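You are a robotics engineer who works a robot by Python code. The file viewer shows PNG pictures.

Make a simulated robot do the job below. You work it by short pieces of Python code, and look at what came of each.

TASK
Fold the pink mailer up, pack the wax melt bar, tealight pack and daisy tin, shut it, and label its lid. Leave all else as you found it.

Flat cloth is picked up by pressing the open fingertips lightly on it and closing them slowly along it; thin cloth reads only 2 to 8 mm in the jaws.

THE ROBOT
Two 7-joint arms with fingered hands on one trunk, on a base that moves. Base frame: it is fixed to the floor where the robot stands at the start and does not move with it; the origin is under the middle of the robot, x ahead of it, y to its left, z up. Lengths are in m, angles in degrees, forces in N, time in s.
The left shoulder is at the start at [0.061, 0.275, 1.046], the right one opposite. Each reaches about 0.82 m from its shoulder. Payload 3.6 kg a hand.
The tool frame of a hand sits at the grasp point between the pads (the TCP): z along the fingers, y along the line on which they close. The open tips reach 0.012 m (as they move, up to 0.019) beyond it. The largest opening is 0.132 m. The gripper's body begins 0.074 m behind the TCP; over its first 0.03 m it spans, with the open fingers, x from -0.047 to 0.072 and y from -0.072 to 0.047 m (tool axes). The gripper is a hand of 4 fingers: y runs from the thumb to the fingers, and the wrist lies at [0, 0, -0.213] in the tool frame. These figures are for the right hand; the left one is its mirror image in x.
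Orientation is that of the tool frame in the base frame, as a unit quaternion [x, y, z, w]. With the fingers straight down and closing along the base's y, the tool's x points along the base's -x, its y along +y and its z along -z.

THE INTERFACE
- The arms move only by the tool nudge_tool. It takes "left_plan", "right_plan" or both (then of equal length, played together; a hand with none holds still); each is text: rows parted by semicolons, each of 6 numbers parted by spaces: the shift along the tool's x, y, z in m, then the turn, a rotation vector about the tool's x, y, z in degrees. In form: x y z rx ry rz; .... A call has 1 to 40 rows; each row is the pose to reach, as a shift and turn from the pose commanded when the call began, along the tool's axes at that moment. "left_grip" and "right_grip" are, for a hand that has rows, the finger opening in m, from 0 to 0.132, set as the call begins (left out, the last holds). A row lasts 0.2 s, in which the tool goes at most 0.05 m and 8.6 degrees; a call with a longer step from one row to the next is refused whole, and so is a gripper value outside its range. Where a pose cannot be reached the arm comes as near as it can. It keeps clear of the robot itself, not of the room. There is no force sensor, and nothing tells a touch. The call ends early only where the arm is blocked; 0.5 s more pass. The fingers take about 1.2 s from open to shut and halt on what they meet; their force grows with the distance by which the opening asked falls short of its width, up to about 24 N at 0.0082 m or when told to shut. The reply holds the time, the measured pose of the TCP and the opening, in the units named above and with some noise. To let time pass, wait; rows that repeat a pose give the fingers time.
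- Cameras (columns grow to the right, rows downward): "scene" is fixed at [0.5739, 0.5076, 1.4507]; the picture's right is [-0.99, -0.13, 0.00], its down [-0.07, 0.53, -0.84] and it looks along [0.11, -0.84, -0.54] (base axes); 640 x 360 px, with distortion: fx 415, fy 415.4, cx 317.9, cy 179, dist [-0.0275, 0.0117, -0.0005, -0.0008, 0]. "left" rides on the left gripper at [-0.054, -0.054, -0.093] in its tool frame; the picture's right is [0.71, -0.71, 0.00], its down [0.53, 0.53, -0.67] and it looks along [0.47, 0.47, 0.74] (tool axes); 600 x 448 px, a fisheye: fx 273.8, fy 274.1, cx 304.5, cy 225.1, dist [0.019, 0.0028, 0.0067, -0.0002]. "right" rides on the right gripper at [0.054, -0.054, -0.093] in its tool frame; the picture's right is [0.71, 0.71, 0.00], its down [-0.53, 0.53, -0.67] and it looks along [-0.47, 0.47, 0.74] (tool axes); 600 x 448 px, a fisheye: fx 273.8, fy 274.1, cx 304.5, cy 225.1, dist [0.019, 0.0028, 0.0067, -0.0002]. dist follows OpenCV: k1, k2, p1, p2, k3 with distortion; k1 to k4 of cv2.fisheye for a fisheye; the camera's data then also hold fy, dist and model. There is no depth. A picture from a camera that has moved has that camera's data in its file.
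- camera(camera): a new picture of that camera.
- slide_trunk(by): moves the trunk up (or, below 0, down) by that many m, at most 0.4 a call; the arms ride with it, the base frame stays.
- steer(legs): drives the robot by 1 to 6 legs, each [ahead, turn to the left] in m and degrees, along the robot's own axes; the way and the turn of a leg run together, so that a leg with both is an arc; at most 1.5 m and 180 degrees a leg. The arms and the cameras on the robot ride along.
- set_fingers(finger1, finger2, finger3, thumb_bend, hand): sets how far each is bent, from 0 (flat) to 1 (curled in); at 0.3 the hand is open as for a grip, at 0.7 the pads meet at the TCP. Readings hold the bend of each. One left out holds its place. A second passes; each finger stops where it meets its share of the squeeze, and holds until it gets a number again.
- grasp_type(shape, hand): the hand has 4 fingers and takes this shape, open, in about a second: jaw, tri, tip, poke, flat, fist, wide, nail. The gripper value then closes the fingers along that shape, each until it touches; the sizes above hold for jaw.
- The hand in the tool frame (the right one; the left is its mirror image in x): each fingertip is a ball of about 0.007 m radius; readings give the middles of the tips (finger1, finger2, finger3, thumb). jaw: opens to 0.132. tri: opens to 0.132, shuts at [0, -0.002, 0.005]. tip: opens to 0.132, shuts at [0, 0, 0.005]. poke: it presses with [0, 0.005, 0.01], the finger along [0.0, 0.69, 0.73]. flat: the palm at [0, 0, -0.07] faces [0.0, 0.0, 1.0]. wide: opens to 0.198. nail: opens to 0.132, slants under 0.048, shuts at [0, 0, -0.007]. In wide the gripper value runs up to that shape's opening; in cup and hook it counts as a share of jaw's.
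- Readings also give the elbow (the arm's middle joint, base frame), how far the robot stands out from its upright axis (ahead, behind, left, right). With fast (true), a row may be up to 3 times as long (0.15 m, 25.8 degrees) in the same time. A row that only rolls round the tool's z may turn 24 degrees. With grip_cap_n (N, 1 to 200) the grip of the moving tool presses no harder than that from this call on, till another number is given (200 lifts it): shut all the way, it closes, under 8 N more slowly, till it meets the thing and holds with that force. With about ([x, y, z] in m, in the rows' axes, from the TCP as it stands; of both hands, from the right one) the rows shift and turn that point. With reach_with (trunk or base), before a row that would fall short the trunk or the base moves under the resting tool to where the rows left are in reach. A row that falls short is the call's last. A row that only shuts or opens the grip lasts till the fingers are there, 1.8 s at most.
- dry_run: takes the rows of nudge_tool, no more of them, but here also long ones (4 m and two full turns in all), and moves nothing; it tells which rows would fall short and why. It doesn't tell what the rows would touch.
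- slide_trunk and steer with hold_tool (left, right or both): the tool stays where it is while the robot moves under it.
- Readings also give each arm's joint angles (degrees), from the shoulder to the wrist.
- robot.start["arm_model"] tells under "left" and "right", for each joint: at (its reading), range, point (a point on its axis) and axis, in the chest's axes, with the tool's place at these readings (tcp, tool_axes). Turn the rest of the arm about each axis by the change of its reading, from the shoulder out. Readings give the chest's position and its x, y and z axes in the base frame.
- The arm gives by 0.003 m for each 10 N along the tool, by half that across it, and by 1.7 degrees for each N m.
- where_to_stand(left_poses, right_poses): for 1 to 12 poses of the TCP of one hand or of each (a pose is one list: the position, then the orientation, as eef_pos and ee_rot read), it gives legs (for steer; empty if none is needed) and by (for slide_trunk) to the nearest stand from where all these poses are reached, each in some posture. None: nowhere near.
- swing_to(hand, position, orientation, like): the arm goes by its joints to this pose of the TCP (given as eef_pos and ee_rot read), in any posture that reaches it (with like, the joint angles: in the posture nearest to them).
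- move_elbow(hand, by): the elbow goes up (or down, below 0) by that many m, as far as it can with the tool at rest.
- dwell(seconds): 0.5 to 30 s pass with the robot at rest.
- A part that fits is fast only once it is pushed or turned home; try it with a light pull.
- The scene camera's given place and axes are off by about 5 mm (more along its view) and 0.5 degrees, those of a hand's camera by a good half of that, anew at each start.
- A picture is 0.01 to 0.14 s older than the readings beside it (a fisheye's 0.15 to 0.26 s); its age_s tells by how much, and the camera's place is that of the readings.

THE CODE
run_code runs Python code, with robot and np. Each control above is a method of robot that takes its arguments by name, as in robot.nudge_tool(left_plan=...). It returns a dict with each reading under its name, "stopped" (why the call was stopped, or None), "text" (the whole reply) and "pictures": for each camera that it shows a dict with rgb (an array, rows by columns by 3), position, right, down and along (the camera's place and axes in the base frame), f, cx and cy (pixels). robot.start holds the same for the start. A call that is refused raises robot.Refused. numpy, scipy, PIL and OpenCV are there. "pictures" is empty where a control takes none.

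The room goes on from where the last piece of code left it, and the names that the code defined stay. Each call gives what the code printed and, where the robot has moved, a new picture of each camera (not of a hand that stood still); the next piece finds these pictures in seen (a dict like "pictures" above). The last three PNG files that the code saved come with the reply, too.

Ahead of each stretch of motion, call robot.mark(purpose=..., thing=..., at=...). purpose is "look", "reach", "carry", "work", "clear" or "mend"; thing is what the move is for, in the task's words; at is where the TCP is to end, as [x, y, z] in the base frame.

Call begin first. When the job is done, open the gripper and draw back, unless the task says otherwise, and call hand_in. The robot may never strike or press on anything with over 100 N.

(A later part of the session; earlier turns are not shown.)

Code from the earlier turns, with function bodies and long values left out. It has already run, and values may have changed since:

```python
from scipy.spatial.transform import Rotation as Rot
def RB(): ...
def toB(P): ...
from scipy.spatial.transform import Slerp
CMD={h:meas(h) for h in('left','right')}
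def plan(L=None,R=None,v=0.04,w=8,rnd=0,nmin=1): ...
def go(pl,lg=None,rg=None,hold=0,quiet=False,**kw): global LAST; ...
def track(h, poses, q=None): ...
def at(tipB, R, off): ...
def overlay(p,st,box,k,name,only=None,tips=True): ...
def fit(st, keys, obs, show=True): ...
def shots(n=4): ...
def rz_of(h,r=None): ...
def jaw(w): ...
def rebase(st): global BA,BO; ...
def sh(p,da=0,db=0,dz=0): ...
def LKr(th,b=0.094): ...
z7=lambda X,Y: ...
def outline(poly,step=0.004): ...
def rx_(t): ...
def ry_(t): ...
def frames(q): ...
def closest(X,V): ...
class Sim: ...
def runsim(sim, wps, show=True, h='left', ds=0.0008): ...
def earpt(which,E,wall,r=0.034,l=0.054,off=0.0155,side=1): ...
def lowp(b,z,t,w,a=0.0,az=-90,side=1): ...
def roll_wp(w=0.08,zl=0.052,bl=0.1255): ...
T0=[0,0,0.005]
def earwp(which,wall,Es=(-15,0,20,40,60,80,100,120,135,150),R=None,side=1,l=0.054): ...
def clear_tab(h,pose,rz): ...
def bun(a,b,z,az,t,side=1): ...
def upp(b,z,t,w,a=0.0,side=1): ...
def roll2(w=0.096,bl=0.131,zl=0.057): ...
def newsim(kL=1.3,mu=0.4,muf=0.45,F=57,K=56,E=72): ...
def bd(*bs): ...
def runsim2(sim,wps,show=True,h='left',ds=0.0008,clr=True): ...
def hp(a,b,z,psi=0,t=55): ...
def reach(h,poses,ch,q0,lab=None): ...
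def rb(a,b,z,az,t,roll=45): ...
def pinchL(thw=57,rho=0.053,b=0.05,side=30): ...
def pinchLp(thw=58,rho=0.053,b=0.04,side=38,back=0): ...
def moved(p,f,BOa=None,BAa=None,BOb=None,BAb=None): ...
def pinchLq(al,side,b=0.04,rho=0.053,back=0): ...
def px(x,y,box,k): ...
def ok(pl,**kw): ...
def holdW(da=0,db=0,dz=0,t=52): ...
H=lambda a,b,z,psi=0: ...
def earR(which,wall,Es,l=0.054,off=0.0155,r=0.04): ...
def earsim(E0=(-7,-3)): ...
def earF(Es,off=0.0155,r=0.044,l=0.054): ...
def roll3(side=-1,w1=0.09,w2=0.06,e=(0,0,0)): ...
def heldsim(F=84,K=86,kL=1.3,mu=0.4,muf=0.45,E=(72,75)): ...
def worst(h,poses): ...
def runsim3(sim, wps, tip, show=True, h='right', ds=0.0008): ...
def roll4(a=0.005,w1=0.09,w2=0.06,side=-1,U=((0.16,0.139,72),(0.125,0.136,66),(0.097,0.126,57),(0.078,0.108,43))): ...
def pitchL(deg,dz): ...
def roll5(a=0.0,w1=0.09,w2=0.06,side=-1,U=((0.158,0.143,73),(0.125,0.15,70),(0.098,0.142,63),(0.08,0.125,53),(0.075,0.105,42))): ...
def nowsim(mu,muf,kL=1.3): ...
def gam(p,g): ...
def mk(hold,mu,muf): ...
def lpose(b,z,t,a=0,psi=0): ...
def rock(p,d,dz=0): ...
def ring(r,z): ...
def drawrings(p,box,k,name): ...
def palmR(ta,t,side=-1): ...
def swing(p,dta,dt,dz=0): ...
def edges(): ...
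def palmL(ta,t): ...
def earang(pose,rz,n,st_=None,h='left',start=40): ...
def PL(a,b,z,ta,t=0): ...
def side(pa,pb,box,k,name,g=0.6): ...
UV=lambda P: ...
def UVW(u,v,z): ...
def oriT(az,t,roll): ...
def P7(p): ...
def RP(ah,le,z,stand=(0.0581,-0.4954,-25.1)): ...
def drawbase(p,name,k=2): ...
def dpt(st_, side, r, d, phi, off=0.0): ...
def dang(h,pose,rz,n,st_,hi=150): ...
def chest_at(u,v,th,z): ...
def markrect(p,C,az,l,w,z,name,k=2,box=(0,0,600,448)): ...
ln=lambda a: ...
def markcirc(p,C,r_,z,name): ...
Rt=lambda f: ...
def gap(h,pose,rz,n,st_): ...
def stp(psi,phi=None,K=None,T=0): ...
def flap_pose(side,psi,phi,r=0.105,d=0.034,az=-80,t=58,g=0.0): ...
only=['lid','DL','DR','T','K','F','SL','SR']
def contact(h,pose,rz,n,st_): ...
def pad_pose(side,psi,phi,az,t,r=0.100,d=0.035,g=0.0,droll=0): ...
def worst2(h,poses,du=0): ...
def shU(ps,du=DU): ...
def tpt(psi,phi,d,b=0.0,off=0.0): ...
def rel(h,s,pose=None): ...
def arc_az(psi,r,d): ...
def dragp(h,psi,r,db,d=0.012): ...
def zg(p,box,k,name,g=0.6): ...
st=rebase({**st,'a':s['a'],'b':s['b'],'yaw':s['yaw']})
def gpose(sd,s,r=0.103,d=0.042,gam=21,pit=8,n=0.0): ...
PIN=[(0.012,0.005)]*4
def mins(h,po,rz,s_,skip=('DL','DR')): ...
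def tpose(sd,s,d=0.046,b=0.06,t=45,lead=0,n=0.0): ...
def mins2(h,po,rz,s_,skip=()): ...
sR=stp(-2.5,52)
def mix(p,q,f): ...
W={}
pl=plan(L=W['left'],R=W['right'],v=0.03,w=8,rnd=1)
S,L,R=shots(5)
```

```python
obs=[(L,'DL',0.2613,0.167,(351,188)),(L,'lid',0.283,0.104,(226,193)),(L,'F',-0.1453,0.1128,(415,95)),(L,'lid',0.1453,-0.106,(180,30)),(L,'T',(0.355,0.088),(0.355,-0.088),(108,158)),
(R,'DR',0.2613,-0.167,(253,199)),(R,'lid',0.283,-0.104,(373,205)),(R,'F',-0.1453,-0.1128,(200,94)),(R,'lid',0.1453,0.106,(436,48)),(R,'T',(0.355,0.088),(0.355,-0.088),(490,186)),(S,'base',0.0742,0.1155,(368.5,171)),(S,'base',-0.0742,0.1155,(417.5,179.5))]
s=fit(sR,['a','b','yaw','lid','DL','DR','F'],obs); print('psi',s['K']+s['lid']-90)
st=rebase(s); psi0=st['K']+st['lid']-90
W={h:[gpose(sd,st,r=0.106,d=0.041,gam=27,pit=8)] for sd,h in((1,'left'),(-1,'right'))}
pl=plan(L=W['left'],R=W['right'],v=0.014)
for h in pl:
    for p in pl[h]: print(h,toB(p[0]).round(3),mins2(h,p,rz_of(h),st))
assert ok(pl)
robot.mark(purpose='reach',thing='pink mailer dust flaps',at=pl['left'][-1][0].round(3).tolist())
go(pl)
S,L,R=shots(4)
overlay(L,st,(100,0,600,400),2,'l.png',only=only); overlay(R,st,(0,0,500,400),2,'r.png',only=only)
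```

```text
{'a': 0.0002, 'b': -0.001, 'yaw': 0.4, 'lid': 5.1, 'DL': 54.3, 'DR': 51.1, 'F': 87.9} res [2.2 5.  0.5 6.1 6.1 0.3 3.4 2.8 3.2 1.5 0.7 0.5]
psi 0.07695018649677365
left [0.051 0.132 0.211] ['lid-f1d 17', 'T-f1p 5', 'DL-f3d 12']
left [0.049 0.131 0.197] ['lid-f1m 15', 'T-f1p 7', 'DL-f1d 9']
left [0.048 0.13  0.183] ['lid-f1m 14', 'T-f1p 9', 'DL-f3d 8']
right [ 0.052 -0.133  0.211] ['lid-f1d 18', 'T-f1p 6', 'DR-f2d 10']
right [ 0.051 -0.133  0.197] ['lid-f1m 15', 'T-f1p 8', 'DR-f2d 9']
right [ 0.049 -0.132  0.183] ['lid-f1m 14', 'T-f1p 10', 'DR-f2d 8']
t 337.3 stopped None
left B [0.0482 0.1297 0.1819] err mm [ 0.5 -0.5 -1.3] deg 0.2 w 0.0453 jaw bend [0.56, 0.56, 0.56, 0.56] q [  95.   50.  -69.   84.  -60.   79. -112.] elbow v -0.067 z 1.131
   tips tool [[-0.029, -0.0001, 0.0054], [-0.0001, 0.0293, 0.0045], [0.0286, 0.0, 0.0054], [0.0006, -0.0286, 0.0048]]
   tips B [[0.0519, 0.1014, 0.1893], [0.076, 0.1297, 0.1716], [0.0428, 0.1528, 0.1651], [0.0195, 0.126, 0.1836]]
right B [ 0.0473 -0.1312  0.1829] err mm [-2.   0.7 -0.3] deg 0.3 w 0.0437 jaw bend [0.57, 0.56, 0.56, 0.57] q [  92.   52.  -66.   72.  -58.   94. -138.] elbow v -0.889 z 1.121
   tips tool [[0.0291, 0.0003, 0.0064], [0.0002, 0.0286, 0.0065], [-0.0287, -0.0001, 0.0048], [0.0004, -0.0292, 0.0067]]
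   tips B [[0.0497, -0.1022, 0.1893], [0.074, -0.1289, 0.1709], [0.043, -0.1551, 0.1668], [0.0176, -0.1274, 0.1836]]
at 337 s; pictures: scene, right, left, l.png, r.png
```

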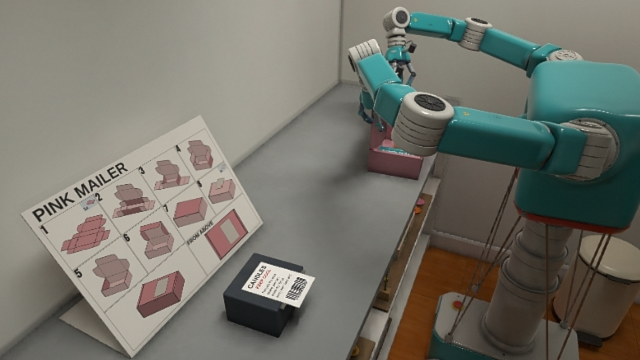

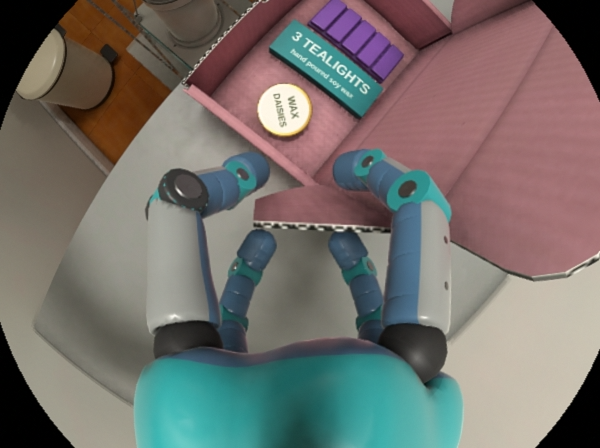

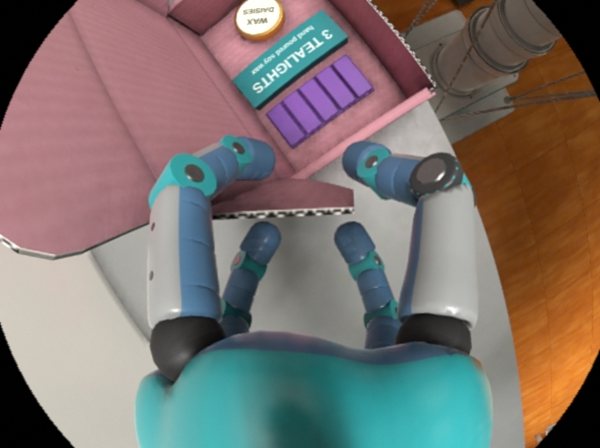

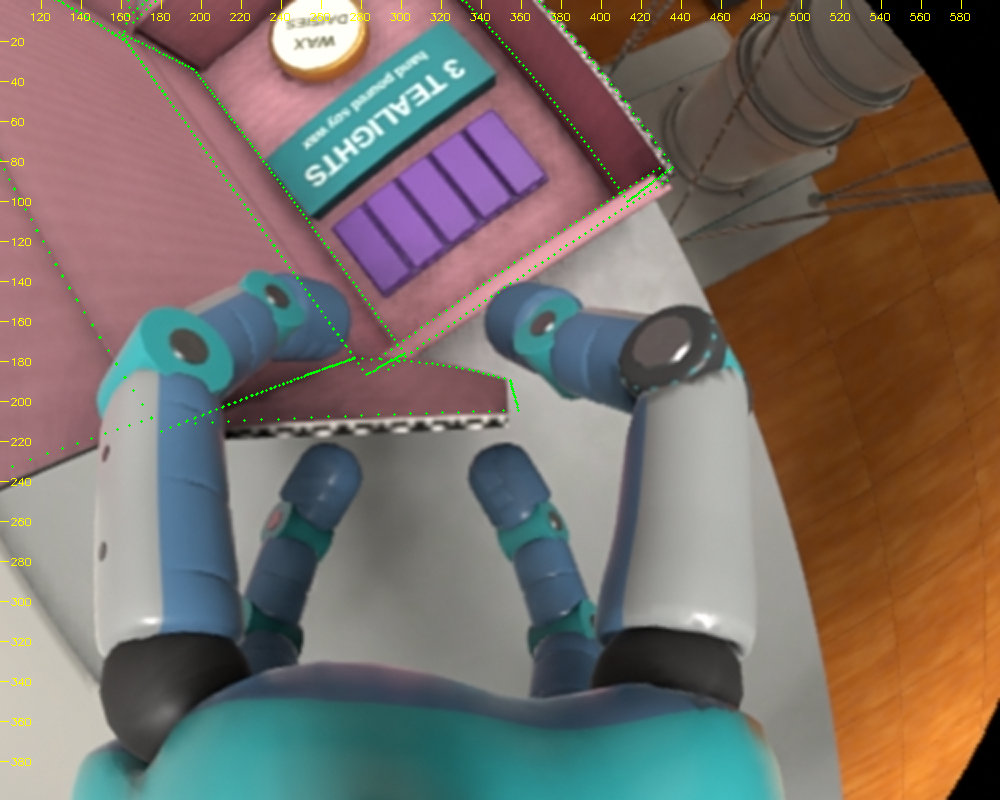

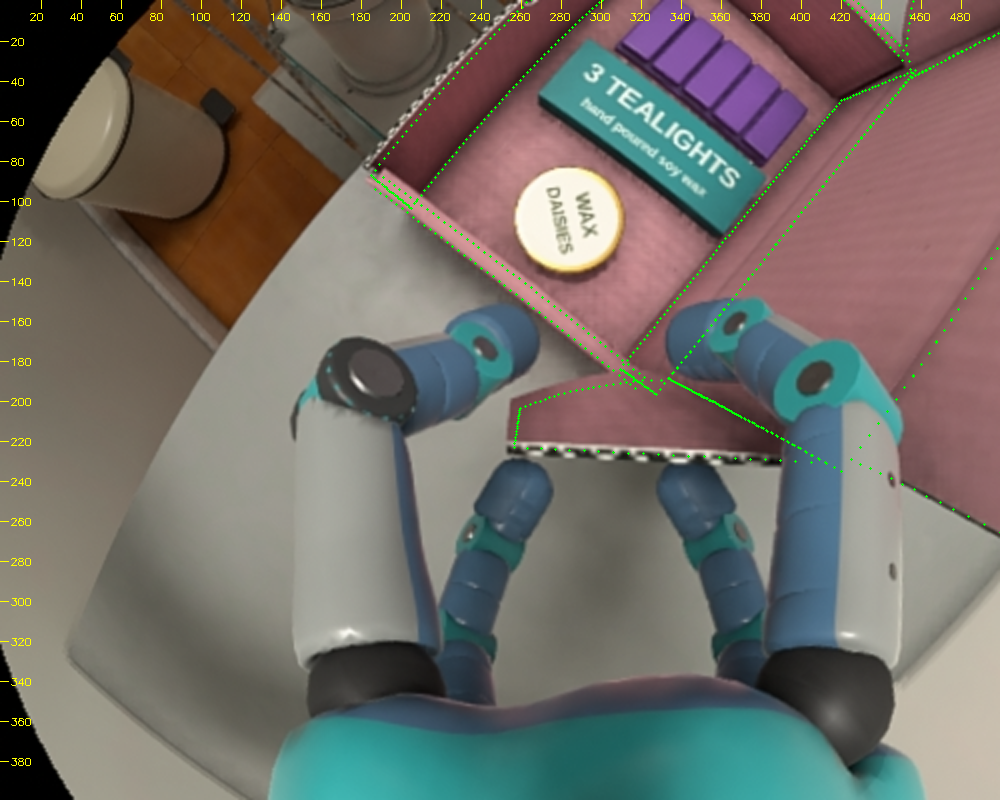

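```python
robot.mark(purpose='reach',thing='pink mailer dust flaps',at=CMD['left'][0].round(3).tolist())
go({h:[CMD[h]] for h in CMD},lg=0.0,rg=0.0)
S,L,R=shots(4)
overlay(L,st,(100,0,600,400),2,'l.png',only=only); overlay(R,st,(0,0,500,400),2,'r.png',only=only); overlay(S,st,(330,40,450,200),6,'s.png',only=only)
```

```text
t 339.6 stopped None
left B [0.0477 0.1321 0.1847] err mm [-0.   2.   1.5] deg 0.8 w 0.0086 jaw bend [0.69, 0.69, 0.69, 0.67] q [  96.   50.  -69.   84.  -60.   80. -112.] elbow v -0.067 z 1.135
   tips tool [[-0.0093, 0.0, 0.004], [0.0005, 0.0088, 0.0052], [0.0099, 0.0003, 0.0044], [0.0006, -0.009, 0.0038]]
   tips B [[0.0486, 0.122, 0.1849], [0.0554, 0.1311, 0.178], [0.0457, 0.1392, 0.1767], [0.0383, 0.1303, 0.183]]
right B [ 0.0478 -0.133   0.1855] err mm [-1.5 -1.1  2.3] deg 0.8 w 0.0096 jaw bend [0.7, 0.69, 0.69, 0.67] q [  92.   52.  -66.   72.  -58.   94. -137.] elbow v -0.892 z 1.123
   tips tool [[0.0082, -0.0003, 0.0045], [0.0003, 0.0105, 0.0034], [-0.0102, 0.0, 0.0043], [-0.0008, -0.0086, 0.0041]]
   tips B [[0.0475, -0.1236, 0.1849], [0.0574, -0.1315, 0.1804], [0.0458, -0.1404, 0.1776], [0.0385, -0.1318, 0.1834]]
at 340 s; pictures: scene, right, left, l.png, r.png, s.png
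```

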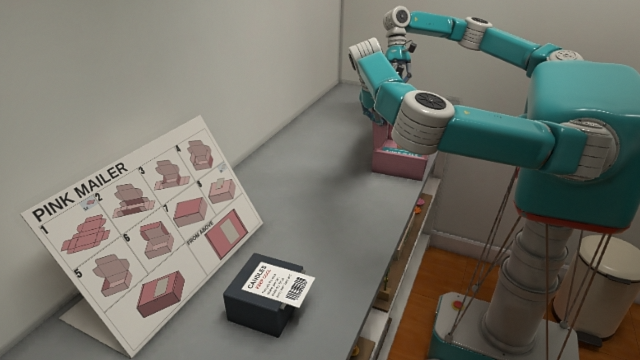

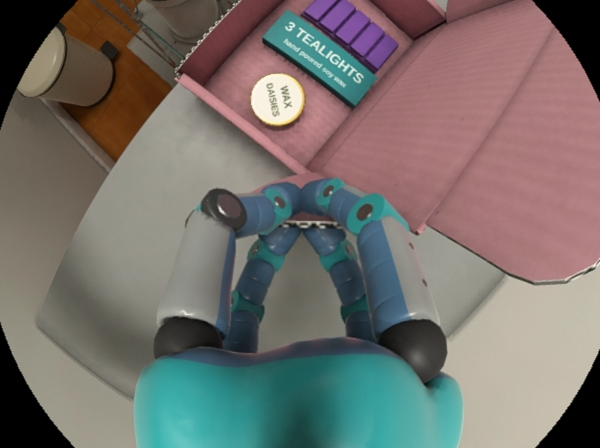

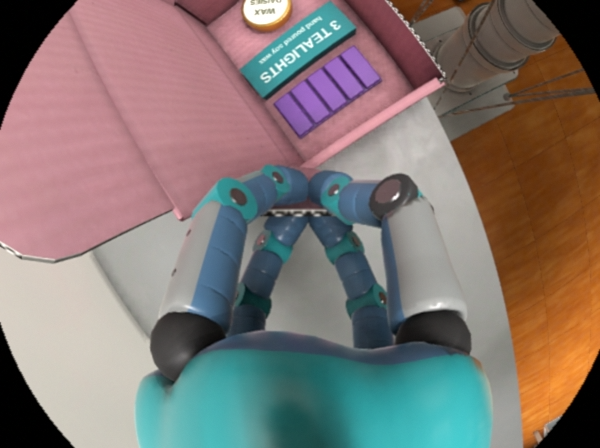

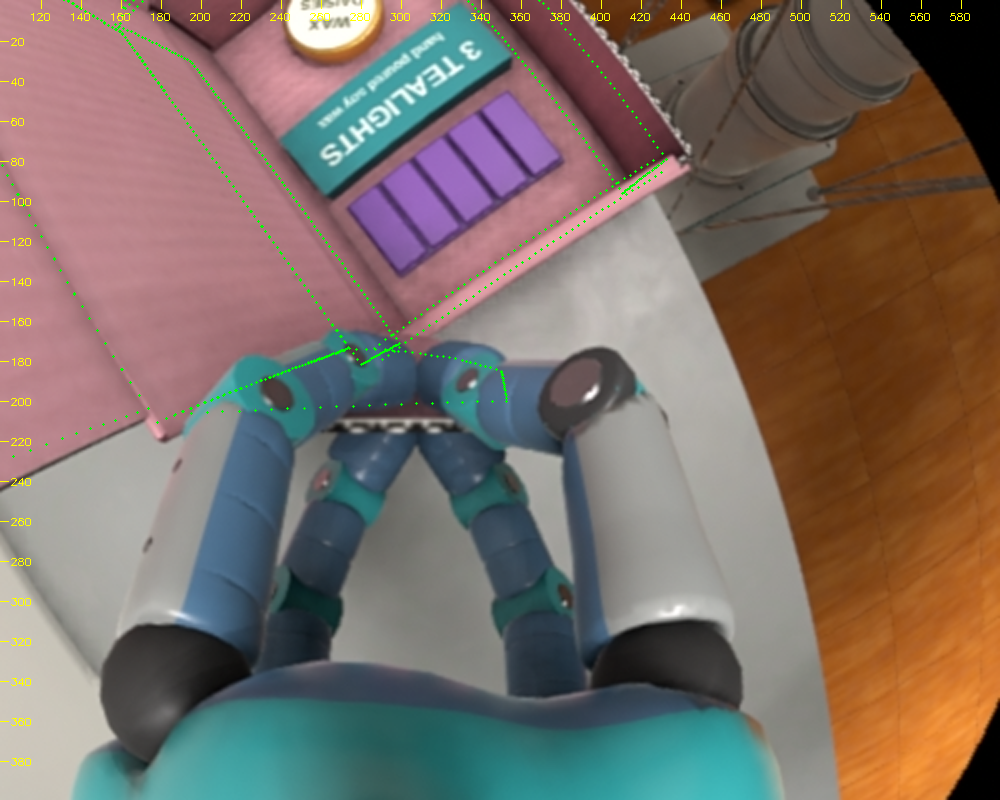

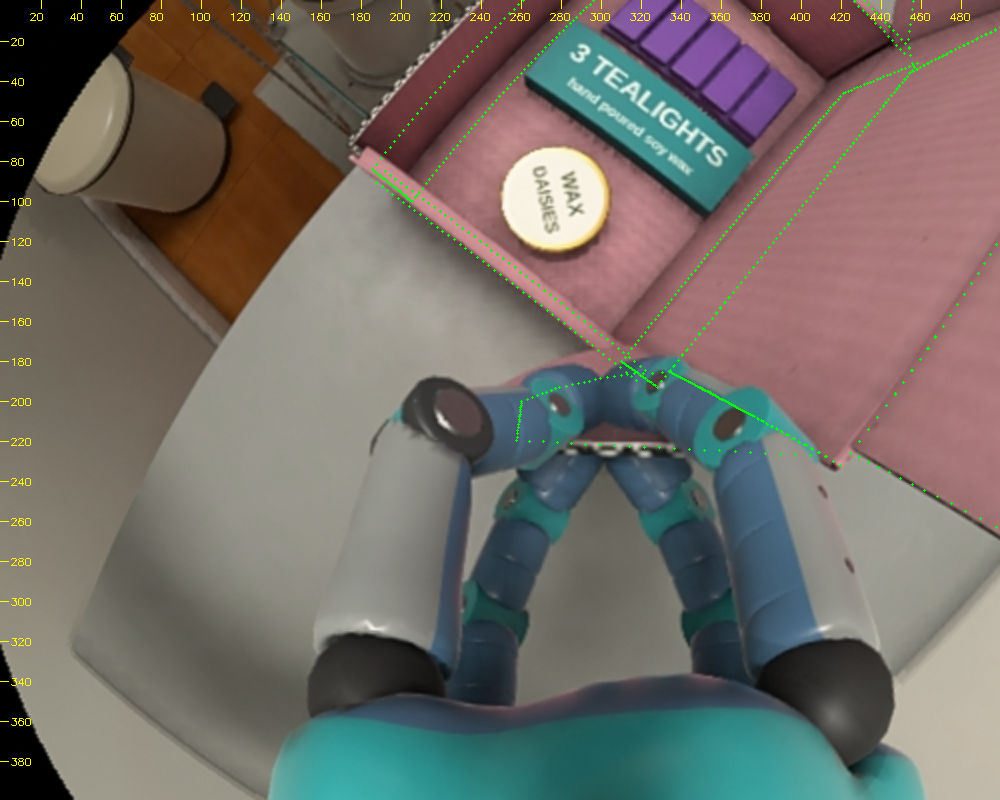

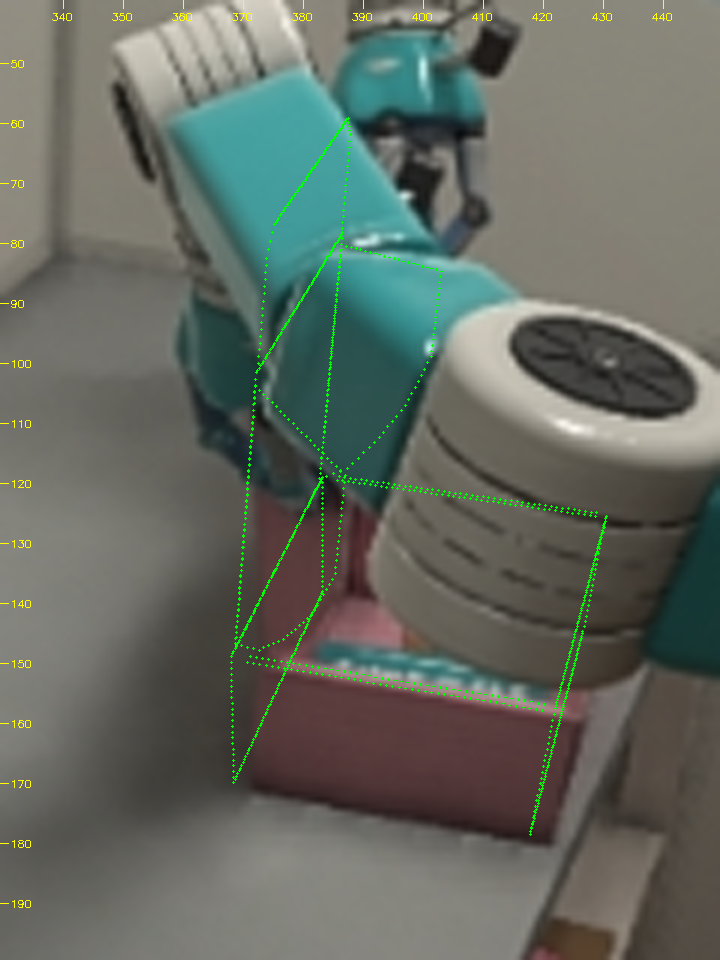

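```python
obs=[(L,'lid',0.2895,0.104,(179,216)),(L,'F',-0.1453,0.1128,(443,78)),(L,'base',0.0735,-0.1095,(206,23)),(L,'DL',(0.283,0.104),(0.2613,0.167),(300,212)),(L,'lid',(0.2895,0.104),(0.2895,-0.104),(110,83)),
(R,'lid',0.2895,-0.104,(417,230)),(R,'F',-0.1453,-0.1128,(177,73)),(R,'base',0.0735,0.1095,(412,38)),(R,'lid',0.1453,0.106,(446,22)),(R,'DR',(0.283,-0.104),(0.2613,-0.167),(310,224)),(S,'base',0.0742,0.1155,(371.5,171)),(S,'base',-0.0742,0.1155,(421.5,180))]
s=fit({**st,'a':-0.01},['a','b','yaw','lid','DL','DR','F'],obs); print('psi',s['K']+s['lid']-90)
for h in CMD: print(h,rel(h,s).round(4),rel(h,s,CMD[h]).round(4))
overlay(L,s,(100,0,600,400),2,'l.png',only=only); overlay(R,s,(0,0,500,400),2,'r.png',only=only)
```

```text
{'a': -0.0161, 'b': 0.0022, 'yaw': -0.7, 'lid': -1.1, 'DL': 50.1, 'DR': 45.7, 'F': 91.8} res [2.9 1.  1.4 0.  5.7 3.2 1.  0.7 1.9 0.  1.5 1.2]
psi -6.093755640092354
left [0.1048 0.0389 0.0005] [0.1034 0.0375 0.0019]
right [ 0.1059  0.0392 -0.0013] [ 0.1038  0.0371 -0.0017]
at 340 s; pictures: l.png, r.png
```

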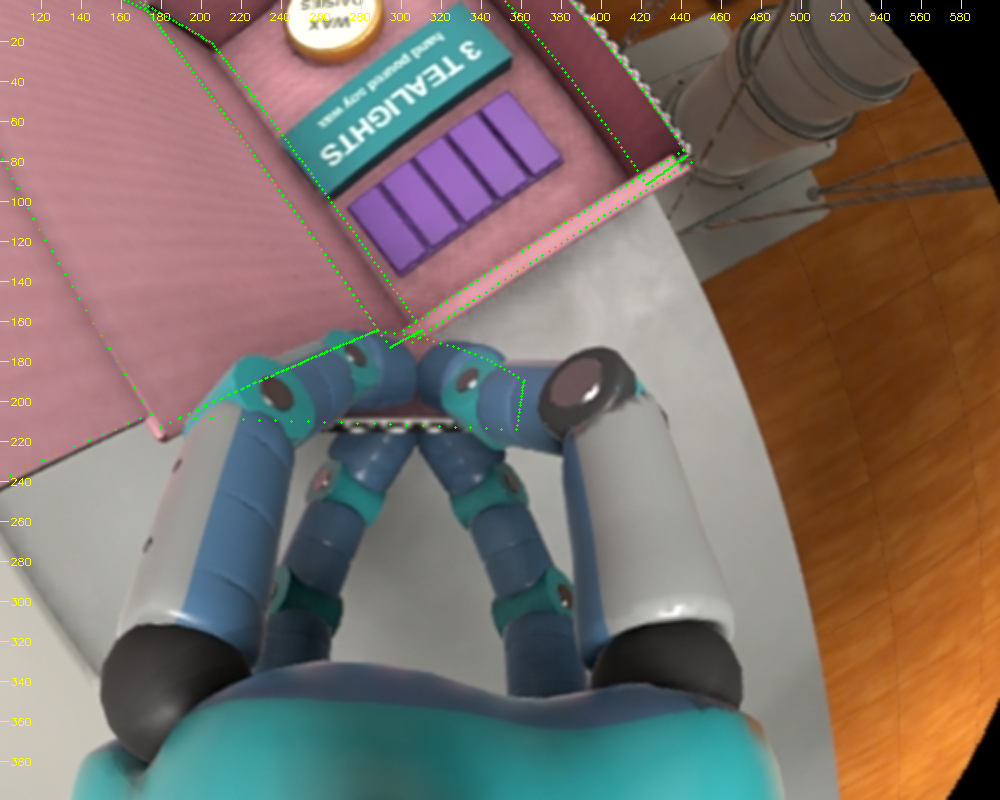

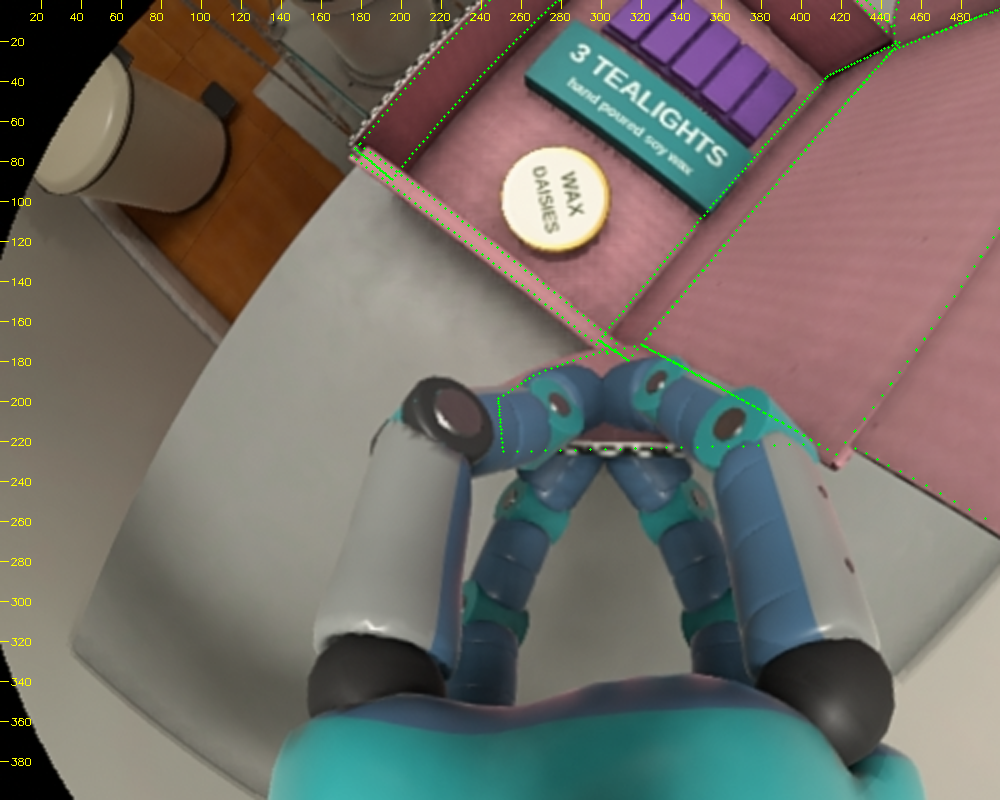

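```python
st=rebase(s); st['F']=87
W={}
for sd,h in((1,'left'),(-1,'right')):
    p0=st['DL' if sd==1 else 'DR']
    W[h]=[sh(gpose(sd,stp(psi,p0+(91-p0)*f),r=0.105,d=0.039,gam=25,pit=11),da,0,dz) for psi,f,da,dz in((-5,0.2,0.006,0.003),(-4,0.45,0.025,0.004),(-2,0.7,0.047,0.004),(0,0.9,0.066,0.004),(2,1,0.075,0.002))]
    print(h,toB(CMD[h][0]).round(3),[toB(p[0]).round(3).tolist() for p in W[h]]); track(h,W[h])
pl=plan(L=W['left'],R=W['right'],v=0.014,w=5.5)
assert ok(pl); print(len(pl['left']))
robot.mark(purpose='work',thing='pink mailer dust flaps',at=pl['left'][-1][0].round(3).tolist())
go(pl)
S,L,R=shots(4); s={**stp(2,91),'a':0.075}
overlay(L,s,(100,0,600,400),2,'l.png',only=only); overlay(R,s,(0,0,500,400),2,'r.png',only=only); overlay(S,s,(330,40,450,200),6,'s.png',only=only)
```

```text
left [0.062 0.129 0.183] [[0.063, 0.127, 0.188], [0.077, 0.121, 0.189], [0.093, 0.114, 0.188], [0.107, 0.108, 0.186], [0.112, 0.105, 0.183]]
left end q [102.  50. -79.  90. -76.  62. -70.] max err 0.0 0.0 elbow v min -0.076 end -0.076
right [ 0.067 -0.133  0.183] [[0.065, -0.129, 0.188], [0.078, -0.122, 0.188], [0.093, -0.115, 0.188], [0.107, -0.109, 0.186], [0.112, -0.105, 0.183]]
right end q [ 96.  57. -74.  86. -69.  68. -93.] max err 0.0 0.0 elbow v min -0.905 end -0.905
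8
t 341.7 stopped None
left B [0.1126 0.108  0.1834] err mm [0.9 2.6 0.6] deg 1.7 w 0.0084 jaw bend [0.68, 0.69, 0.69, 0.67] q [104.  50. -80.  90. -76.  64. -70.] elbow v -0.080 z 1.166
   tips tool [[-0.0093, 0.0, 0.004], [0.0005, 0.0088, 0.0052], [0.0099, 0.0003, 0.0044], [0.0003, -0.0098, 0.0043]]
   tips B [[0.1194, 0.1005, 0.1838], [0.1199, 0.1121, 0.1775], [0.1074, 0.1128, 0.1752], [0.1061, 0.1, 0.1806]]
right B [ 0.1115 -0.1062  0.1834] err mm [-0.3 -0.8  0.6] deg 1.1 w 0.0091 jaw bend [0.69, 0.7, 0.69, 0.67] q [ 96.  57. -73.  86. -70.  70. -92.] elbow v -0.903 z 1.143
   tips tool [[0.0082, -0.0003, 0.0045], [0.0003, 0.0105, 0.0034], [-0.0102, -0.0004, 0.0034], [0.0003, -0.0089, 0.004]]
   tips B [[0.1174, -0.099, 0.183], [0.1202, -0.1116, 0.1792], [0.1054, -0.1111, 0.1759], [0.1059, -0.0986, 0.1811]]
at 342 s; pictures: scene, right, left, l.png, r.png, s.png
```

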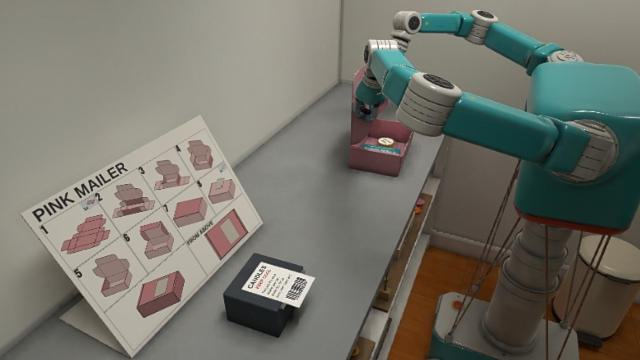

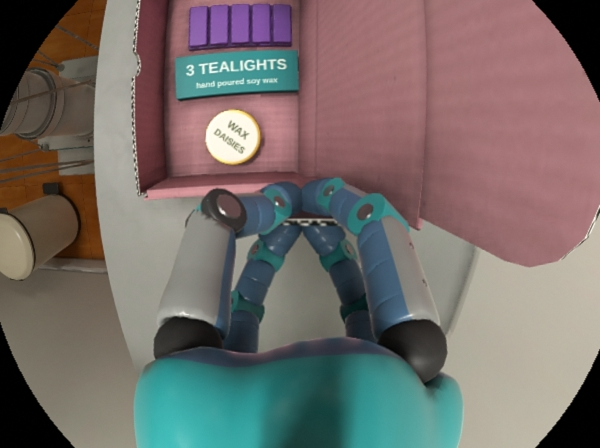

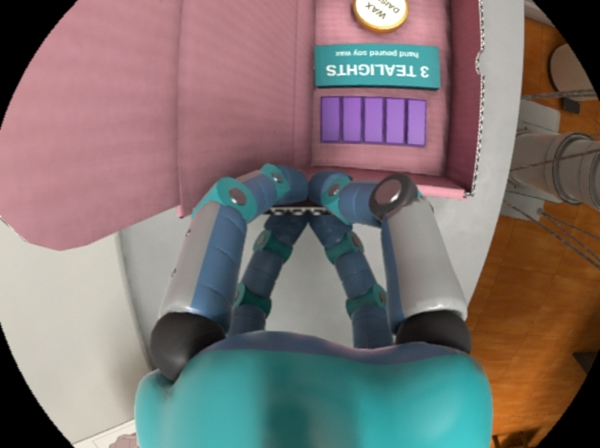

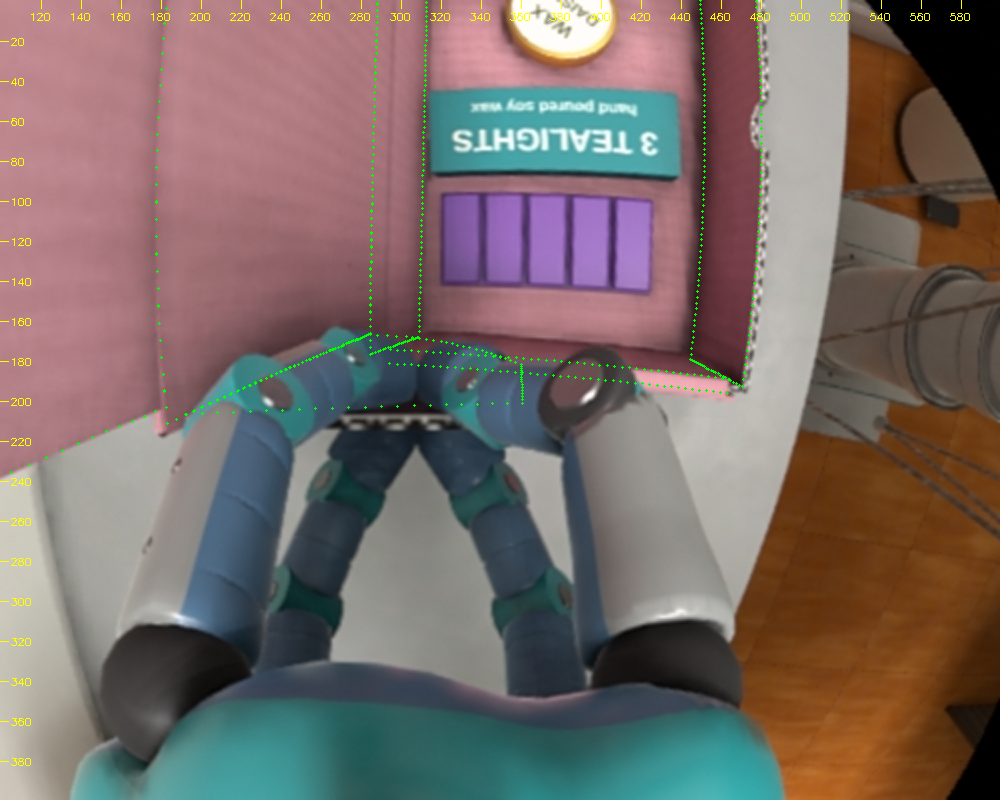

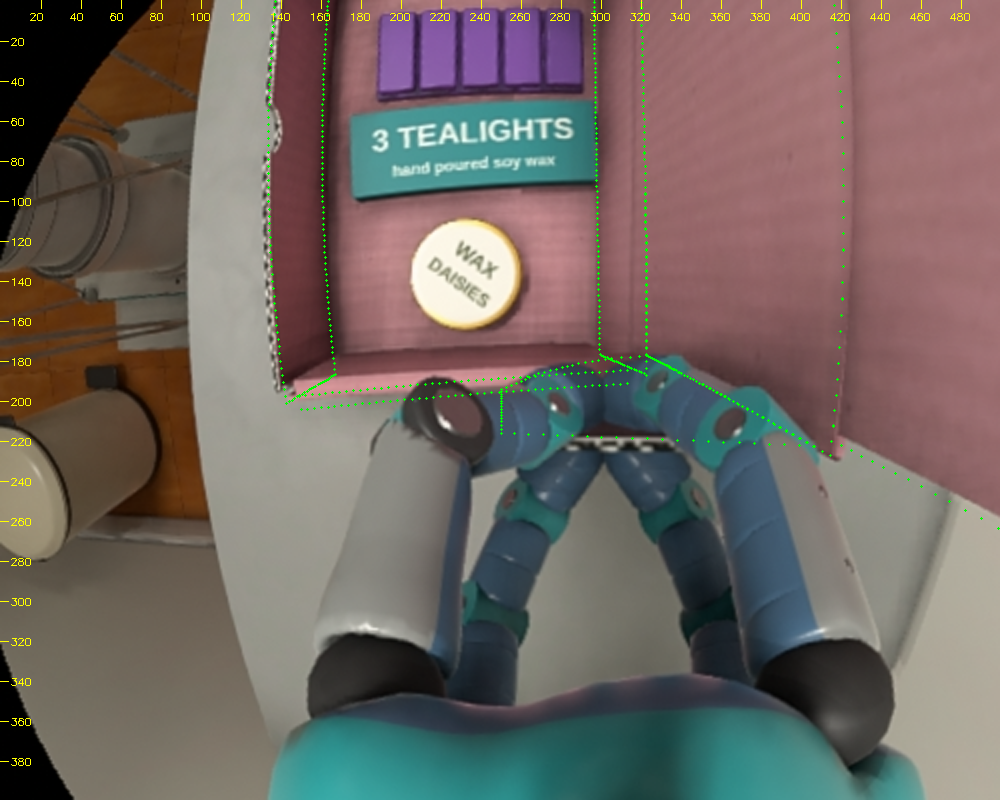

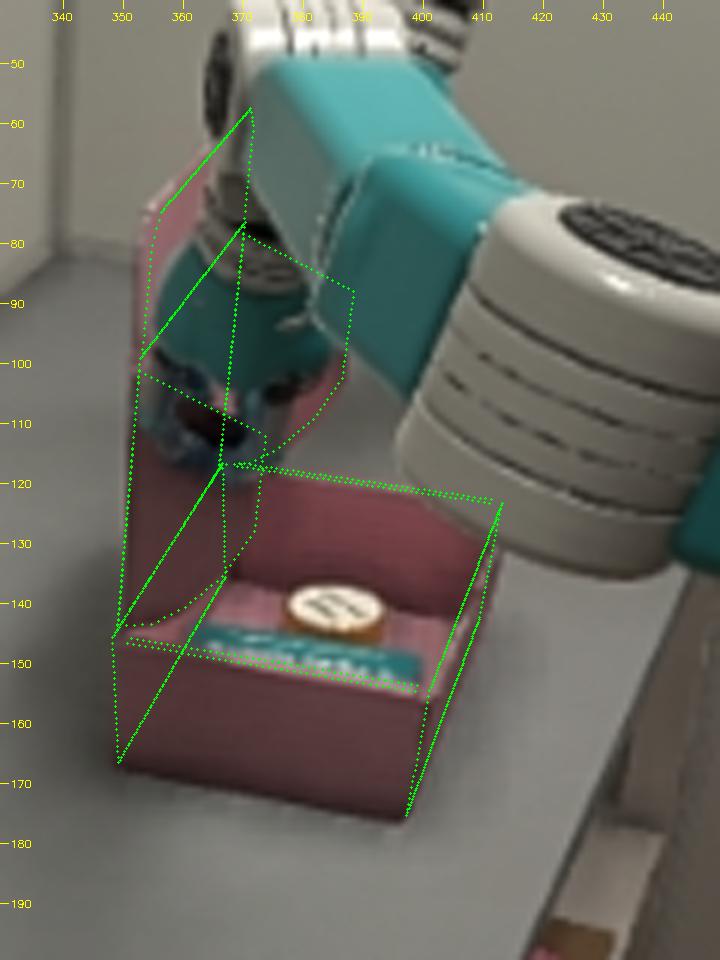

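```python
obs=[(L,'lid',0.2895,0.104,(180,213)),(L,'F',-0.1453,0.1128,(472,194)),(L,'DL',(0.283,0.104),(0.2613,0.167),(300,210)),(L,'lid',(0.2895,0.104),(0.2895,-0.104),(178,60)),(L,'base',-0.0735,0.1095,(442,174)),(L,'lid',(0.1453,0.104),(0.1453,-0.104),(295,60)),
(R,'lid',0.2895,-0.104,(418,225)),(R,'F',-0.1453,-0.1128,(139,194)),(R,'base',-0.0735,-0.1095,(167,176)),(R,'DR',(0.283,-0.104),(0.2613,-0.167),(310,221)),(R,'lid',(0.1453,0.104),(0.1453,-0.104),(316,60)),(S,'base',0.0742,0.1155,(349.5,167)),(S,'base',-0.0742,0.1155,(397,176.5))]
s=fit(s,['a','b','yaw','K','lid','DL','DR','F'],obs); print('psi',s['K']+s['lid']-90)
for h in CMD: print(h,rel(h,s).round(4),rel(h,s,CMD[h]).round(4))
st=rebase({**st,'a':0.075,'b':0.0,'yaw':0.0}); st['K']=87
W={h:[gpose(sd,stp(psi,91),r=0.105,d=0.039,gam=25,pit=pit,n=0.003) for psi,pit in((6,10.5),(13,9.5),(20,8.5),(28,7))] for sd,h in((1,'left'),(-1,'right'))}
for h in W: print(h,toB(CMD[h][0]).round(4),[toB(p[0]).round(4).tolist() for p in W[h]]); track(h,W[h])
```

```text
{'a': 0.0765, 'b': 0.0018, 'yaw': -0.4, 'K': 91.2, 'lid': -2.0, 'DL': 89.7, 'DR': 88.0, 'F': 84.0} res [1.5 1.8 0.  2.3 4.3 1.3 2.3 4.7 5.8 0.  1.4 1.3 0.9]
psi -0.8234034248146145
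left [ 0.1053  0.0377 -0.0003] [0.1048 0.0386 0.0024]
right [ 0.1053  0.0374 -0.0005] [0.1048 0.0372 0.0004]
left [0.0367 0.1054 0.1828] [[0.0269, 0.1024, 0.1777], [0.0146, 0.1024, 0.1707], [0.0032, 0.1024, 0.1623], [-0.0084, 0.1024, 0.1511]]
left end q [ 103.   55.  -86.  119. -116.   54.  -38.] max err 0.0 0.0 elbow v min -0.070 end -0.051
right [ 0.0367 -0.1054  0.1828] [[0.0269, -0.1024, 0.1777], [0.0146, -0.1024, 0.1707], [0.0032, -0.1024, 0.1623], [-0.0084, -0.1024, 0.1511]]
right end q [  91.   70.  -77.  118. -102.   47.  -70.] max err 0.0 0.0 elbow v min -0.964 end -0.964
at 342 s; pictures: none, as the robot has not moved
```

```python
st=rebase({**st,'b':0.0008}); st['K']=88
W={h:[gpose(sd,stp(psi,91),r=0.1045,d=0.0385,gam=25,pit=pit,n=0.002) for psi,pit in((6,11),(13,10),(20,9),(28,7.5))] for sd,h in((1,'left'),(-1,'right'))}
pl=plan(L=W['left'],R=W['right'],v=0.011,w=5)
assert ok(pl)
robot.mark(purpose='work',thing='pink mailer lid',at=pl['left'][-1][0].round(3).tolist())
go(pl)
S,L,R=shots(4); s=stp(28,92)
overlay(L,s,(100,0,600,400),2,'l.png',only=only); overlay(R,s,(0,0,500,400),2,'r.png',only=only); overlay(S,s,(330,40,450,200),6,'s.png',only=only)
```

```text
t 343.4 stopped None
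left B [-0.0075  0.1088  0.1533] err mm [1.5 5.3 2.4] deg 1.6 w 0.0083 jaw bend [0.69, 0.69, 0.69, 0.67] q [ 104.   55.  -87.  120. -117.   55.  -36.] elbow v -0.052 z 1.174
   tips tool [[-0.0093, 0.0, 0.004], [0.0003, 0.0087, 0.0034], [0.0091, -0.0002, 0.0046], [0.0003, -0.0098, 0.0043]]
   tips B [[-0.0014, 0.1013, 0.1564], [0.0005, 0.1134, 0.1522], [-0.0089, 0.1125, 0.1439], [-0.0124, 0.1007, 0.1482]]
right B [-0.0086 -0.1055  0.1553] err mm [ 0.4 -2.   4.4] deg 1.3 w 0.0091 jaw bend [0.69, 0.7, 0.69, 0.67] q [  91.   70.  -77.  119. -104.   48.  -68.] elbow v -0.965 z 1.139
   tips tool [[0.0082, -0.0003, 0.0045], [0.0003, 0.0105, 0.0034], [-0.0093, -0.0007, 0.0045], [0.0003, -0.0089, 0.004]]
   tips B [[-0.0029, -0.0983, 0.1573], [0.001, -0.1109, 0.1549], [-0.0105, -0.1091, 0.1458], [-0.0128, -0.0978, 0.151]]
at 343 s; pictures: scene, right, left, l.png, r.png, s.png
```

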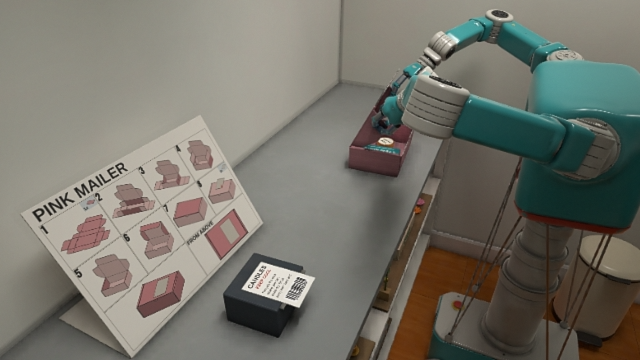

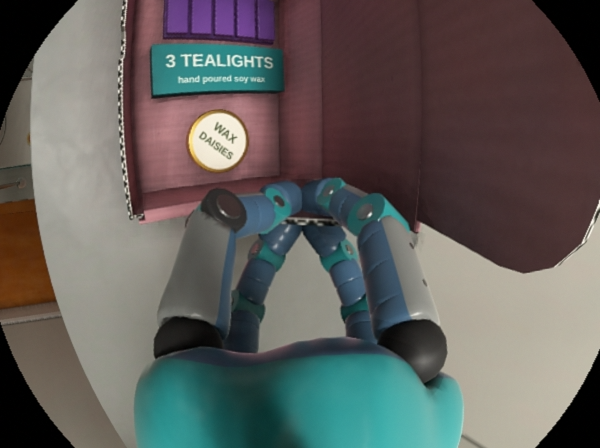

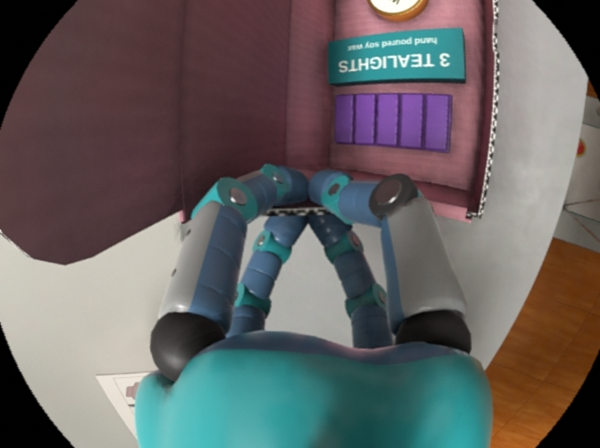

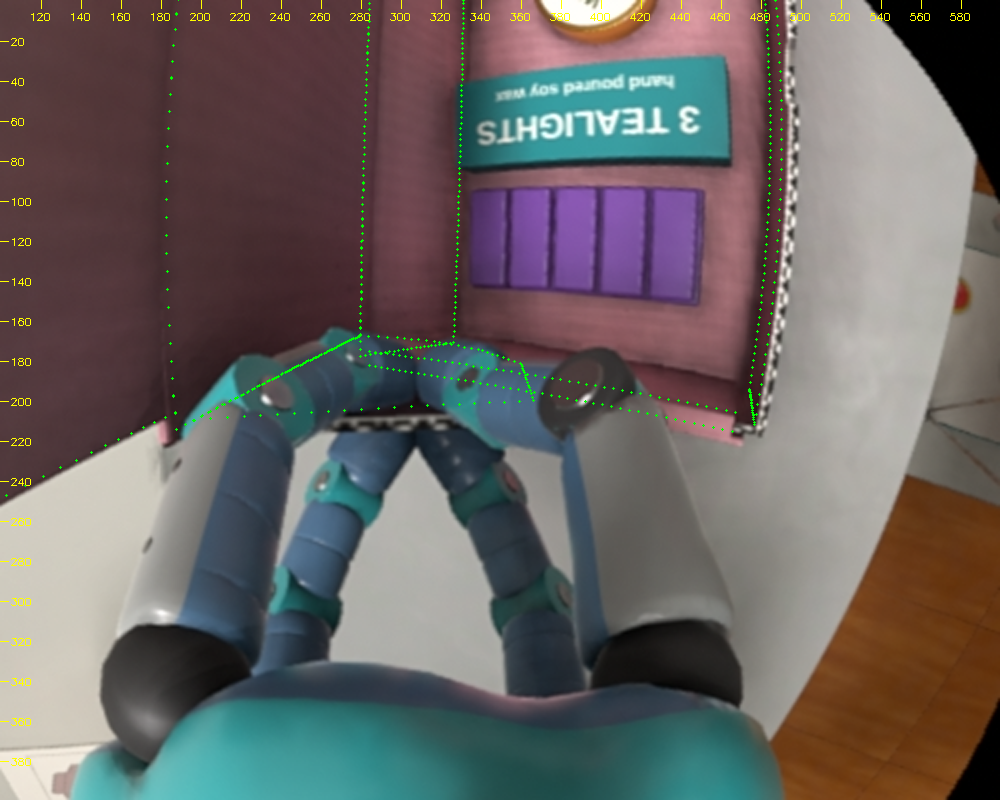

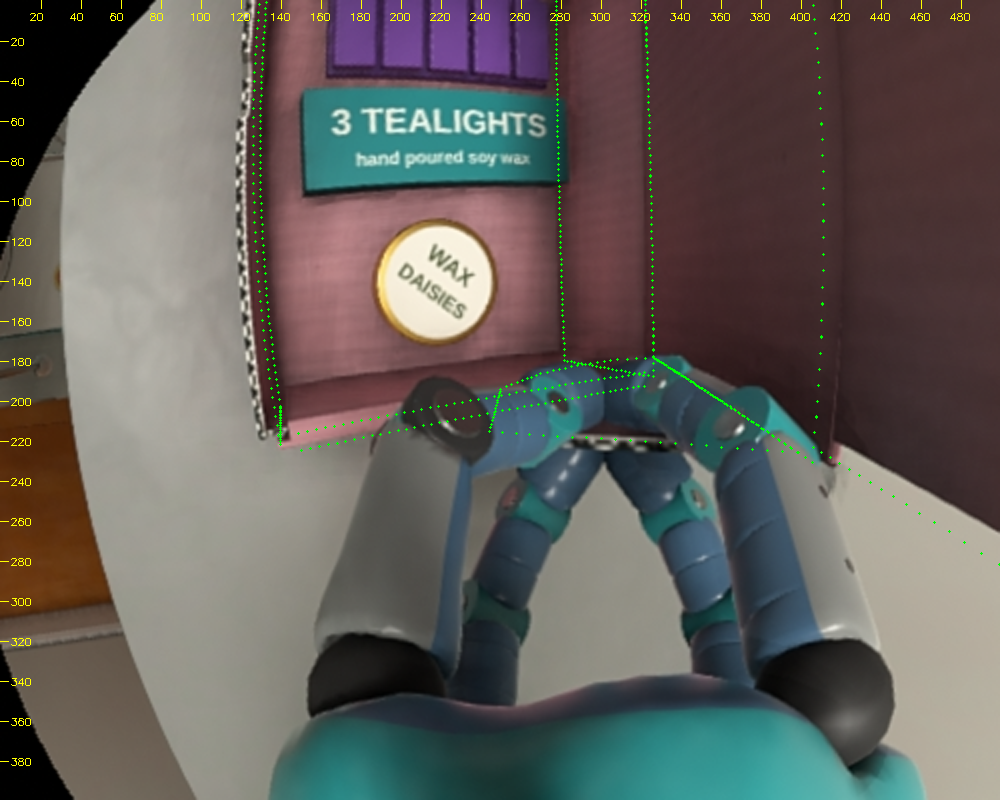

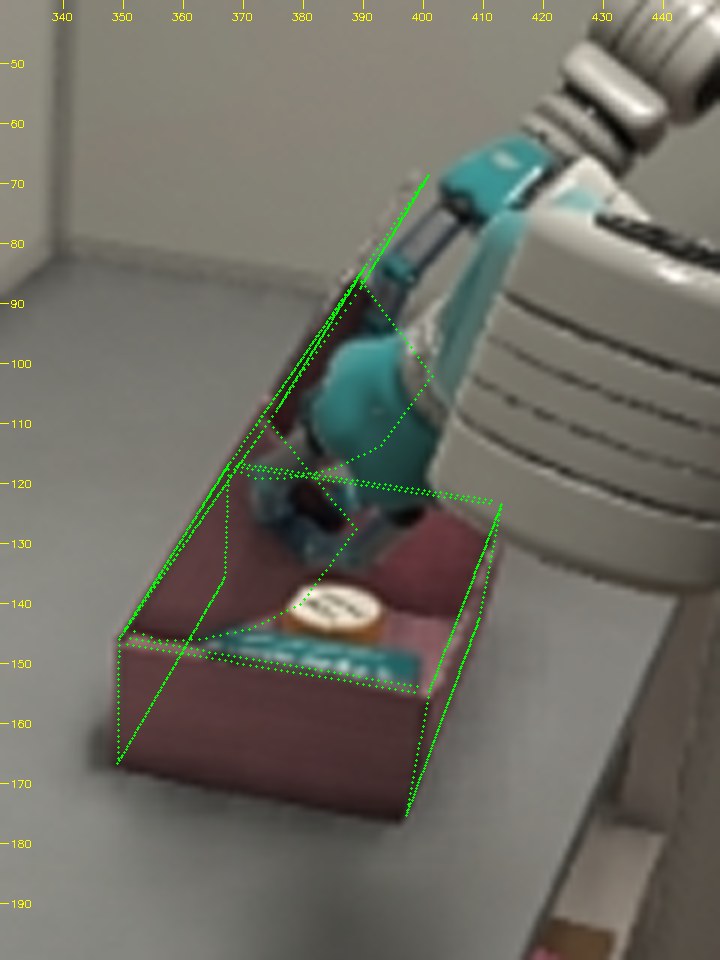

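```python
obs=[(L,'lid',0.2895,0.104,(182,217)),(L,'F',-0.1453,0.1128,(480,216)),(L,'DL',(0.283,0.104),(0.2613,0.167),(300,210)),(L,'lid',(0.2895,0.104),(0.2895,-0.104),(181,60)),(L,'base',-0.0735,0.1095,(470,190)),(L,'lid',(0.1453,0.104),(0.1453,-0.104),(287,60)),
(R,'lid',0.2895,-0.104,(416,228)),(R,'F',-0.1453,-0.1128,(131,217)),(R,'base',-0.0735,-0.1095,(141,192)),(R,'DR',(0.283,-0.104),(0.2613,-0.167),(310,221)),(R,'lid',(0.1453,0.104),(0.1453,-0.104),(322,60)),(S,'base',0.0742,0.1155,(349.5,167)),(S,'base',-0.0742,0.1155,(397,176.5))]
s=fit(s,['a','b','yaw','K','lid','DL','DR','F'],obs); print('psi',s['K']+s['lid']-90)
for h in CMD: print(h,rel(h,s).round(4),rel(h,s,CMD[h]).round(4))
W={h:[gpose(sd,stp(psi,91),r=0.106,d=0.0385,gam=25,pit=pit,n=0.0045) for psi,pit in((34,6.5),(41,5.5),(48,4.5),(55,3))] for sd,h in((1,'left'),(-1,'right'))}
for h in W: print(h,toB(CMD[h][0]).round(4),[toB(p[0]).round(4).tolist() for p in W[h]]); track(h,W[h]); print(worst(h,W[h]))
print(mins2('left',gpose(1,stp(53,91),r=0.106,d=0.0385,gam=24,pit=5),[(0.0095,0.004)]*4,stp(53,91),('DL',)))
pl=plan(L=W['left'],R=W['right'],v=0.010,w=5); print(ok(pl))
```

```text
{'a': 0.0025, 'b': 0.0018, 'yaw': -0.3, 'K': 92.4, 'lid': 23.7, 'DL': 91.3, 'DR': 89.2, 'F': 81.8} res [2.6 1.  0.  4.1 2.  2.  4.9 2.8 4.1 0.  0.6 1.7 1.2]
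psi 26.153449808876417
left [ 0.1036  0.0371 -0.0018] [0.1021 0.0397 0.0036]
right [ 0.1053  0.0362 -0.0007] [0.1016 0.0386 0.0014]
left [-0.009   0.1034  0.1509] [[-0.0174, 0.1009, 0.1429], [-0.0252, 0.1009, 0.1309], [-0.0314, 0.1009, 0.1182], [-0.036, 0.1009, 0.1048]]
left end q [  89.   48.  -90.  133. -163.   73.  -20.] max err 0.0017 0.5 elbow v min -0.059 end -0.059
[-0.497, -0.501, -0.503, -0.504]
right [-0.009  -0.1034  0.1509] [[-0.0174, -0.1009, 0.1429], [-0.0252, -0.1009, 0.1309], [-0.0314, -0.1009, 0.1182], [-0.036, -0.1009, 0.1048]]
right end q [  64.   69.  -68.  134. -158.   49.  -48.] max err 0.0 0.0 elbow v min -0.990 end -0.990
[-0.975, -0.982, -0.988, -0.991]
['FL-f3m 18', 'lid-f1m 11', 'T-f1p 8', 'OL-f3m 15', 'SL-f3m 14', 'IL-f3d 17']
True
at 343 s; pictures: scene
```

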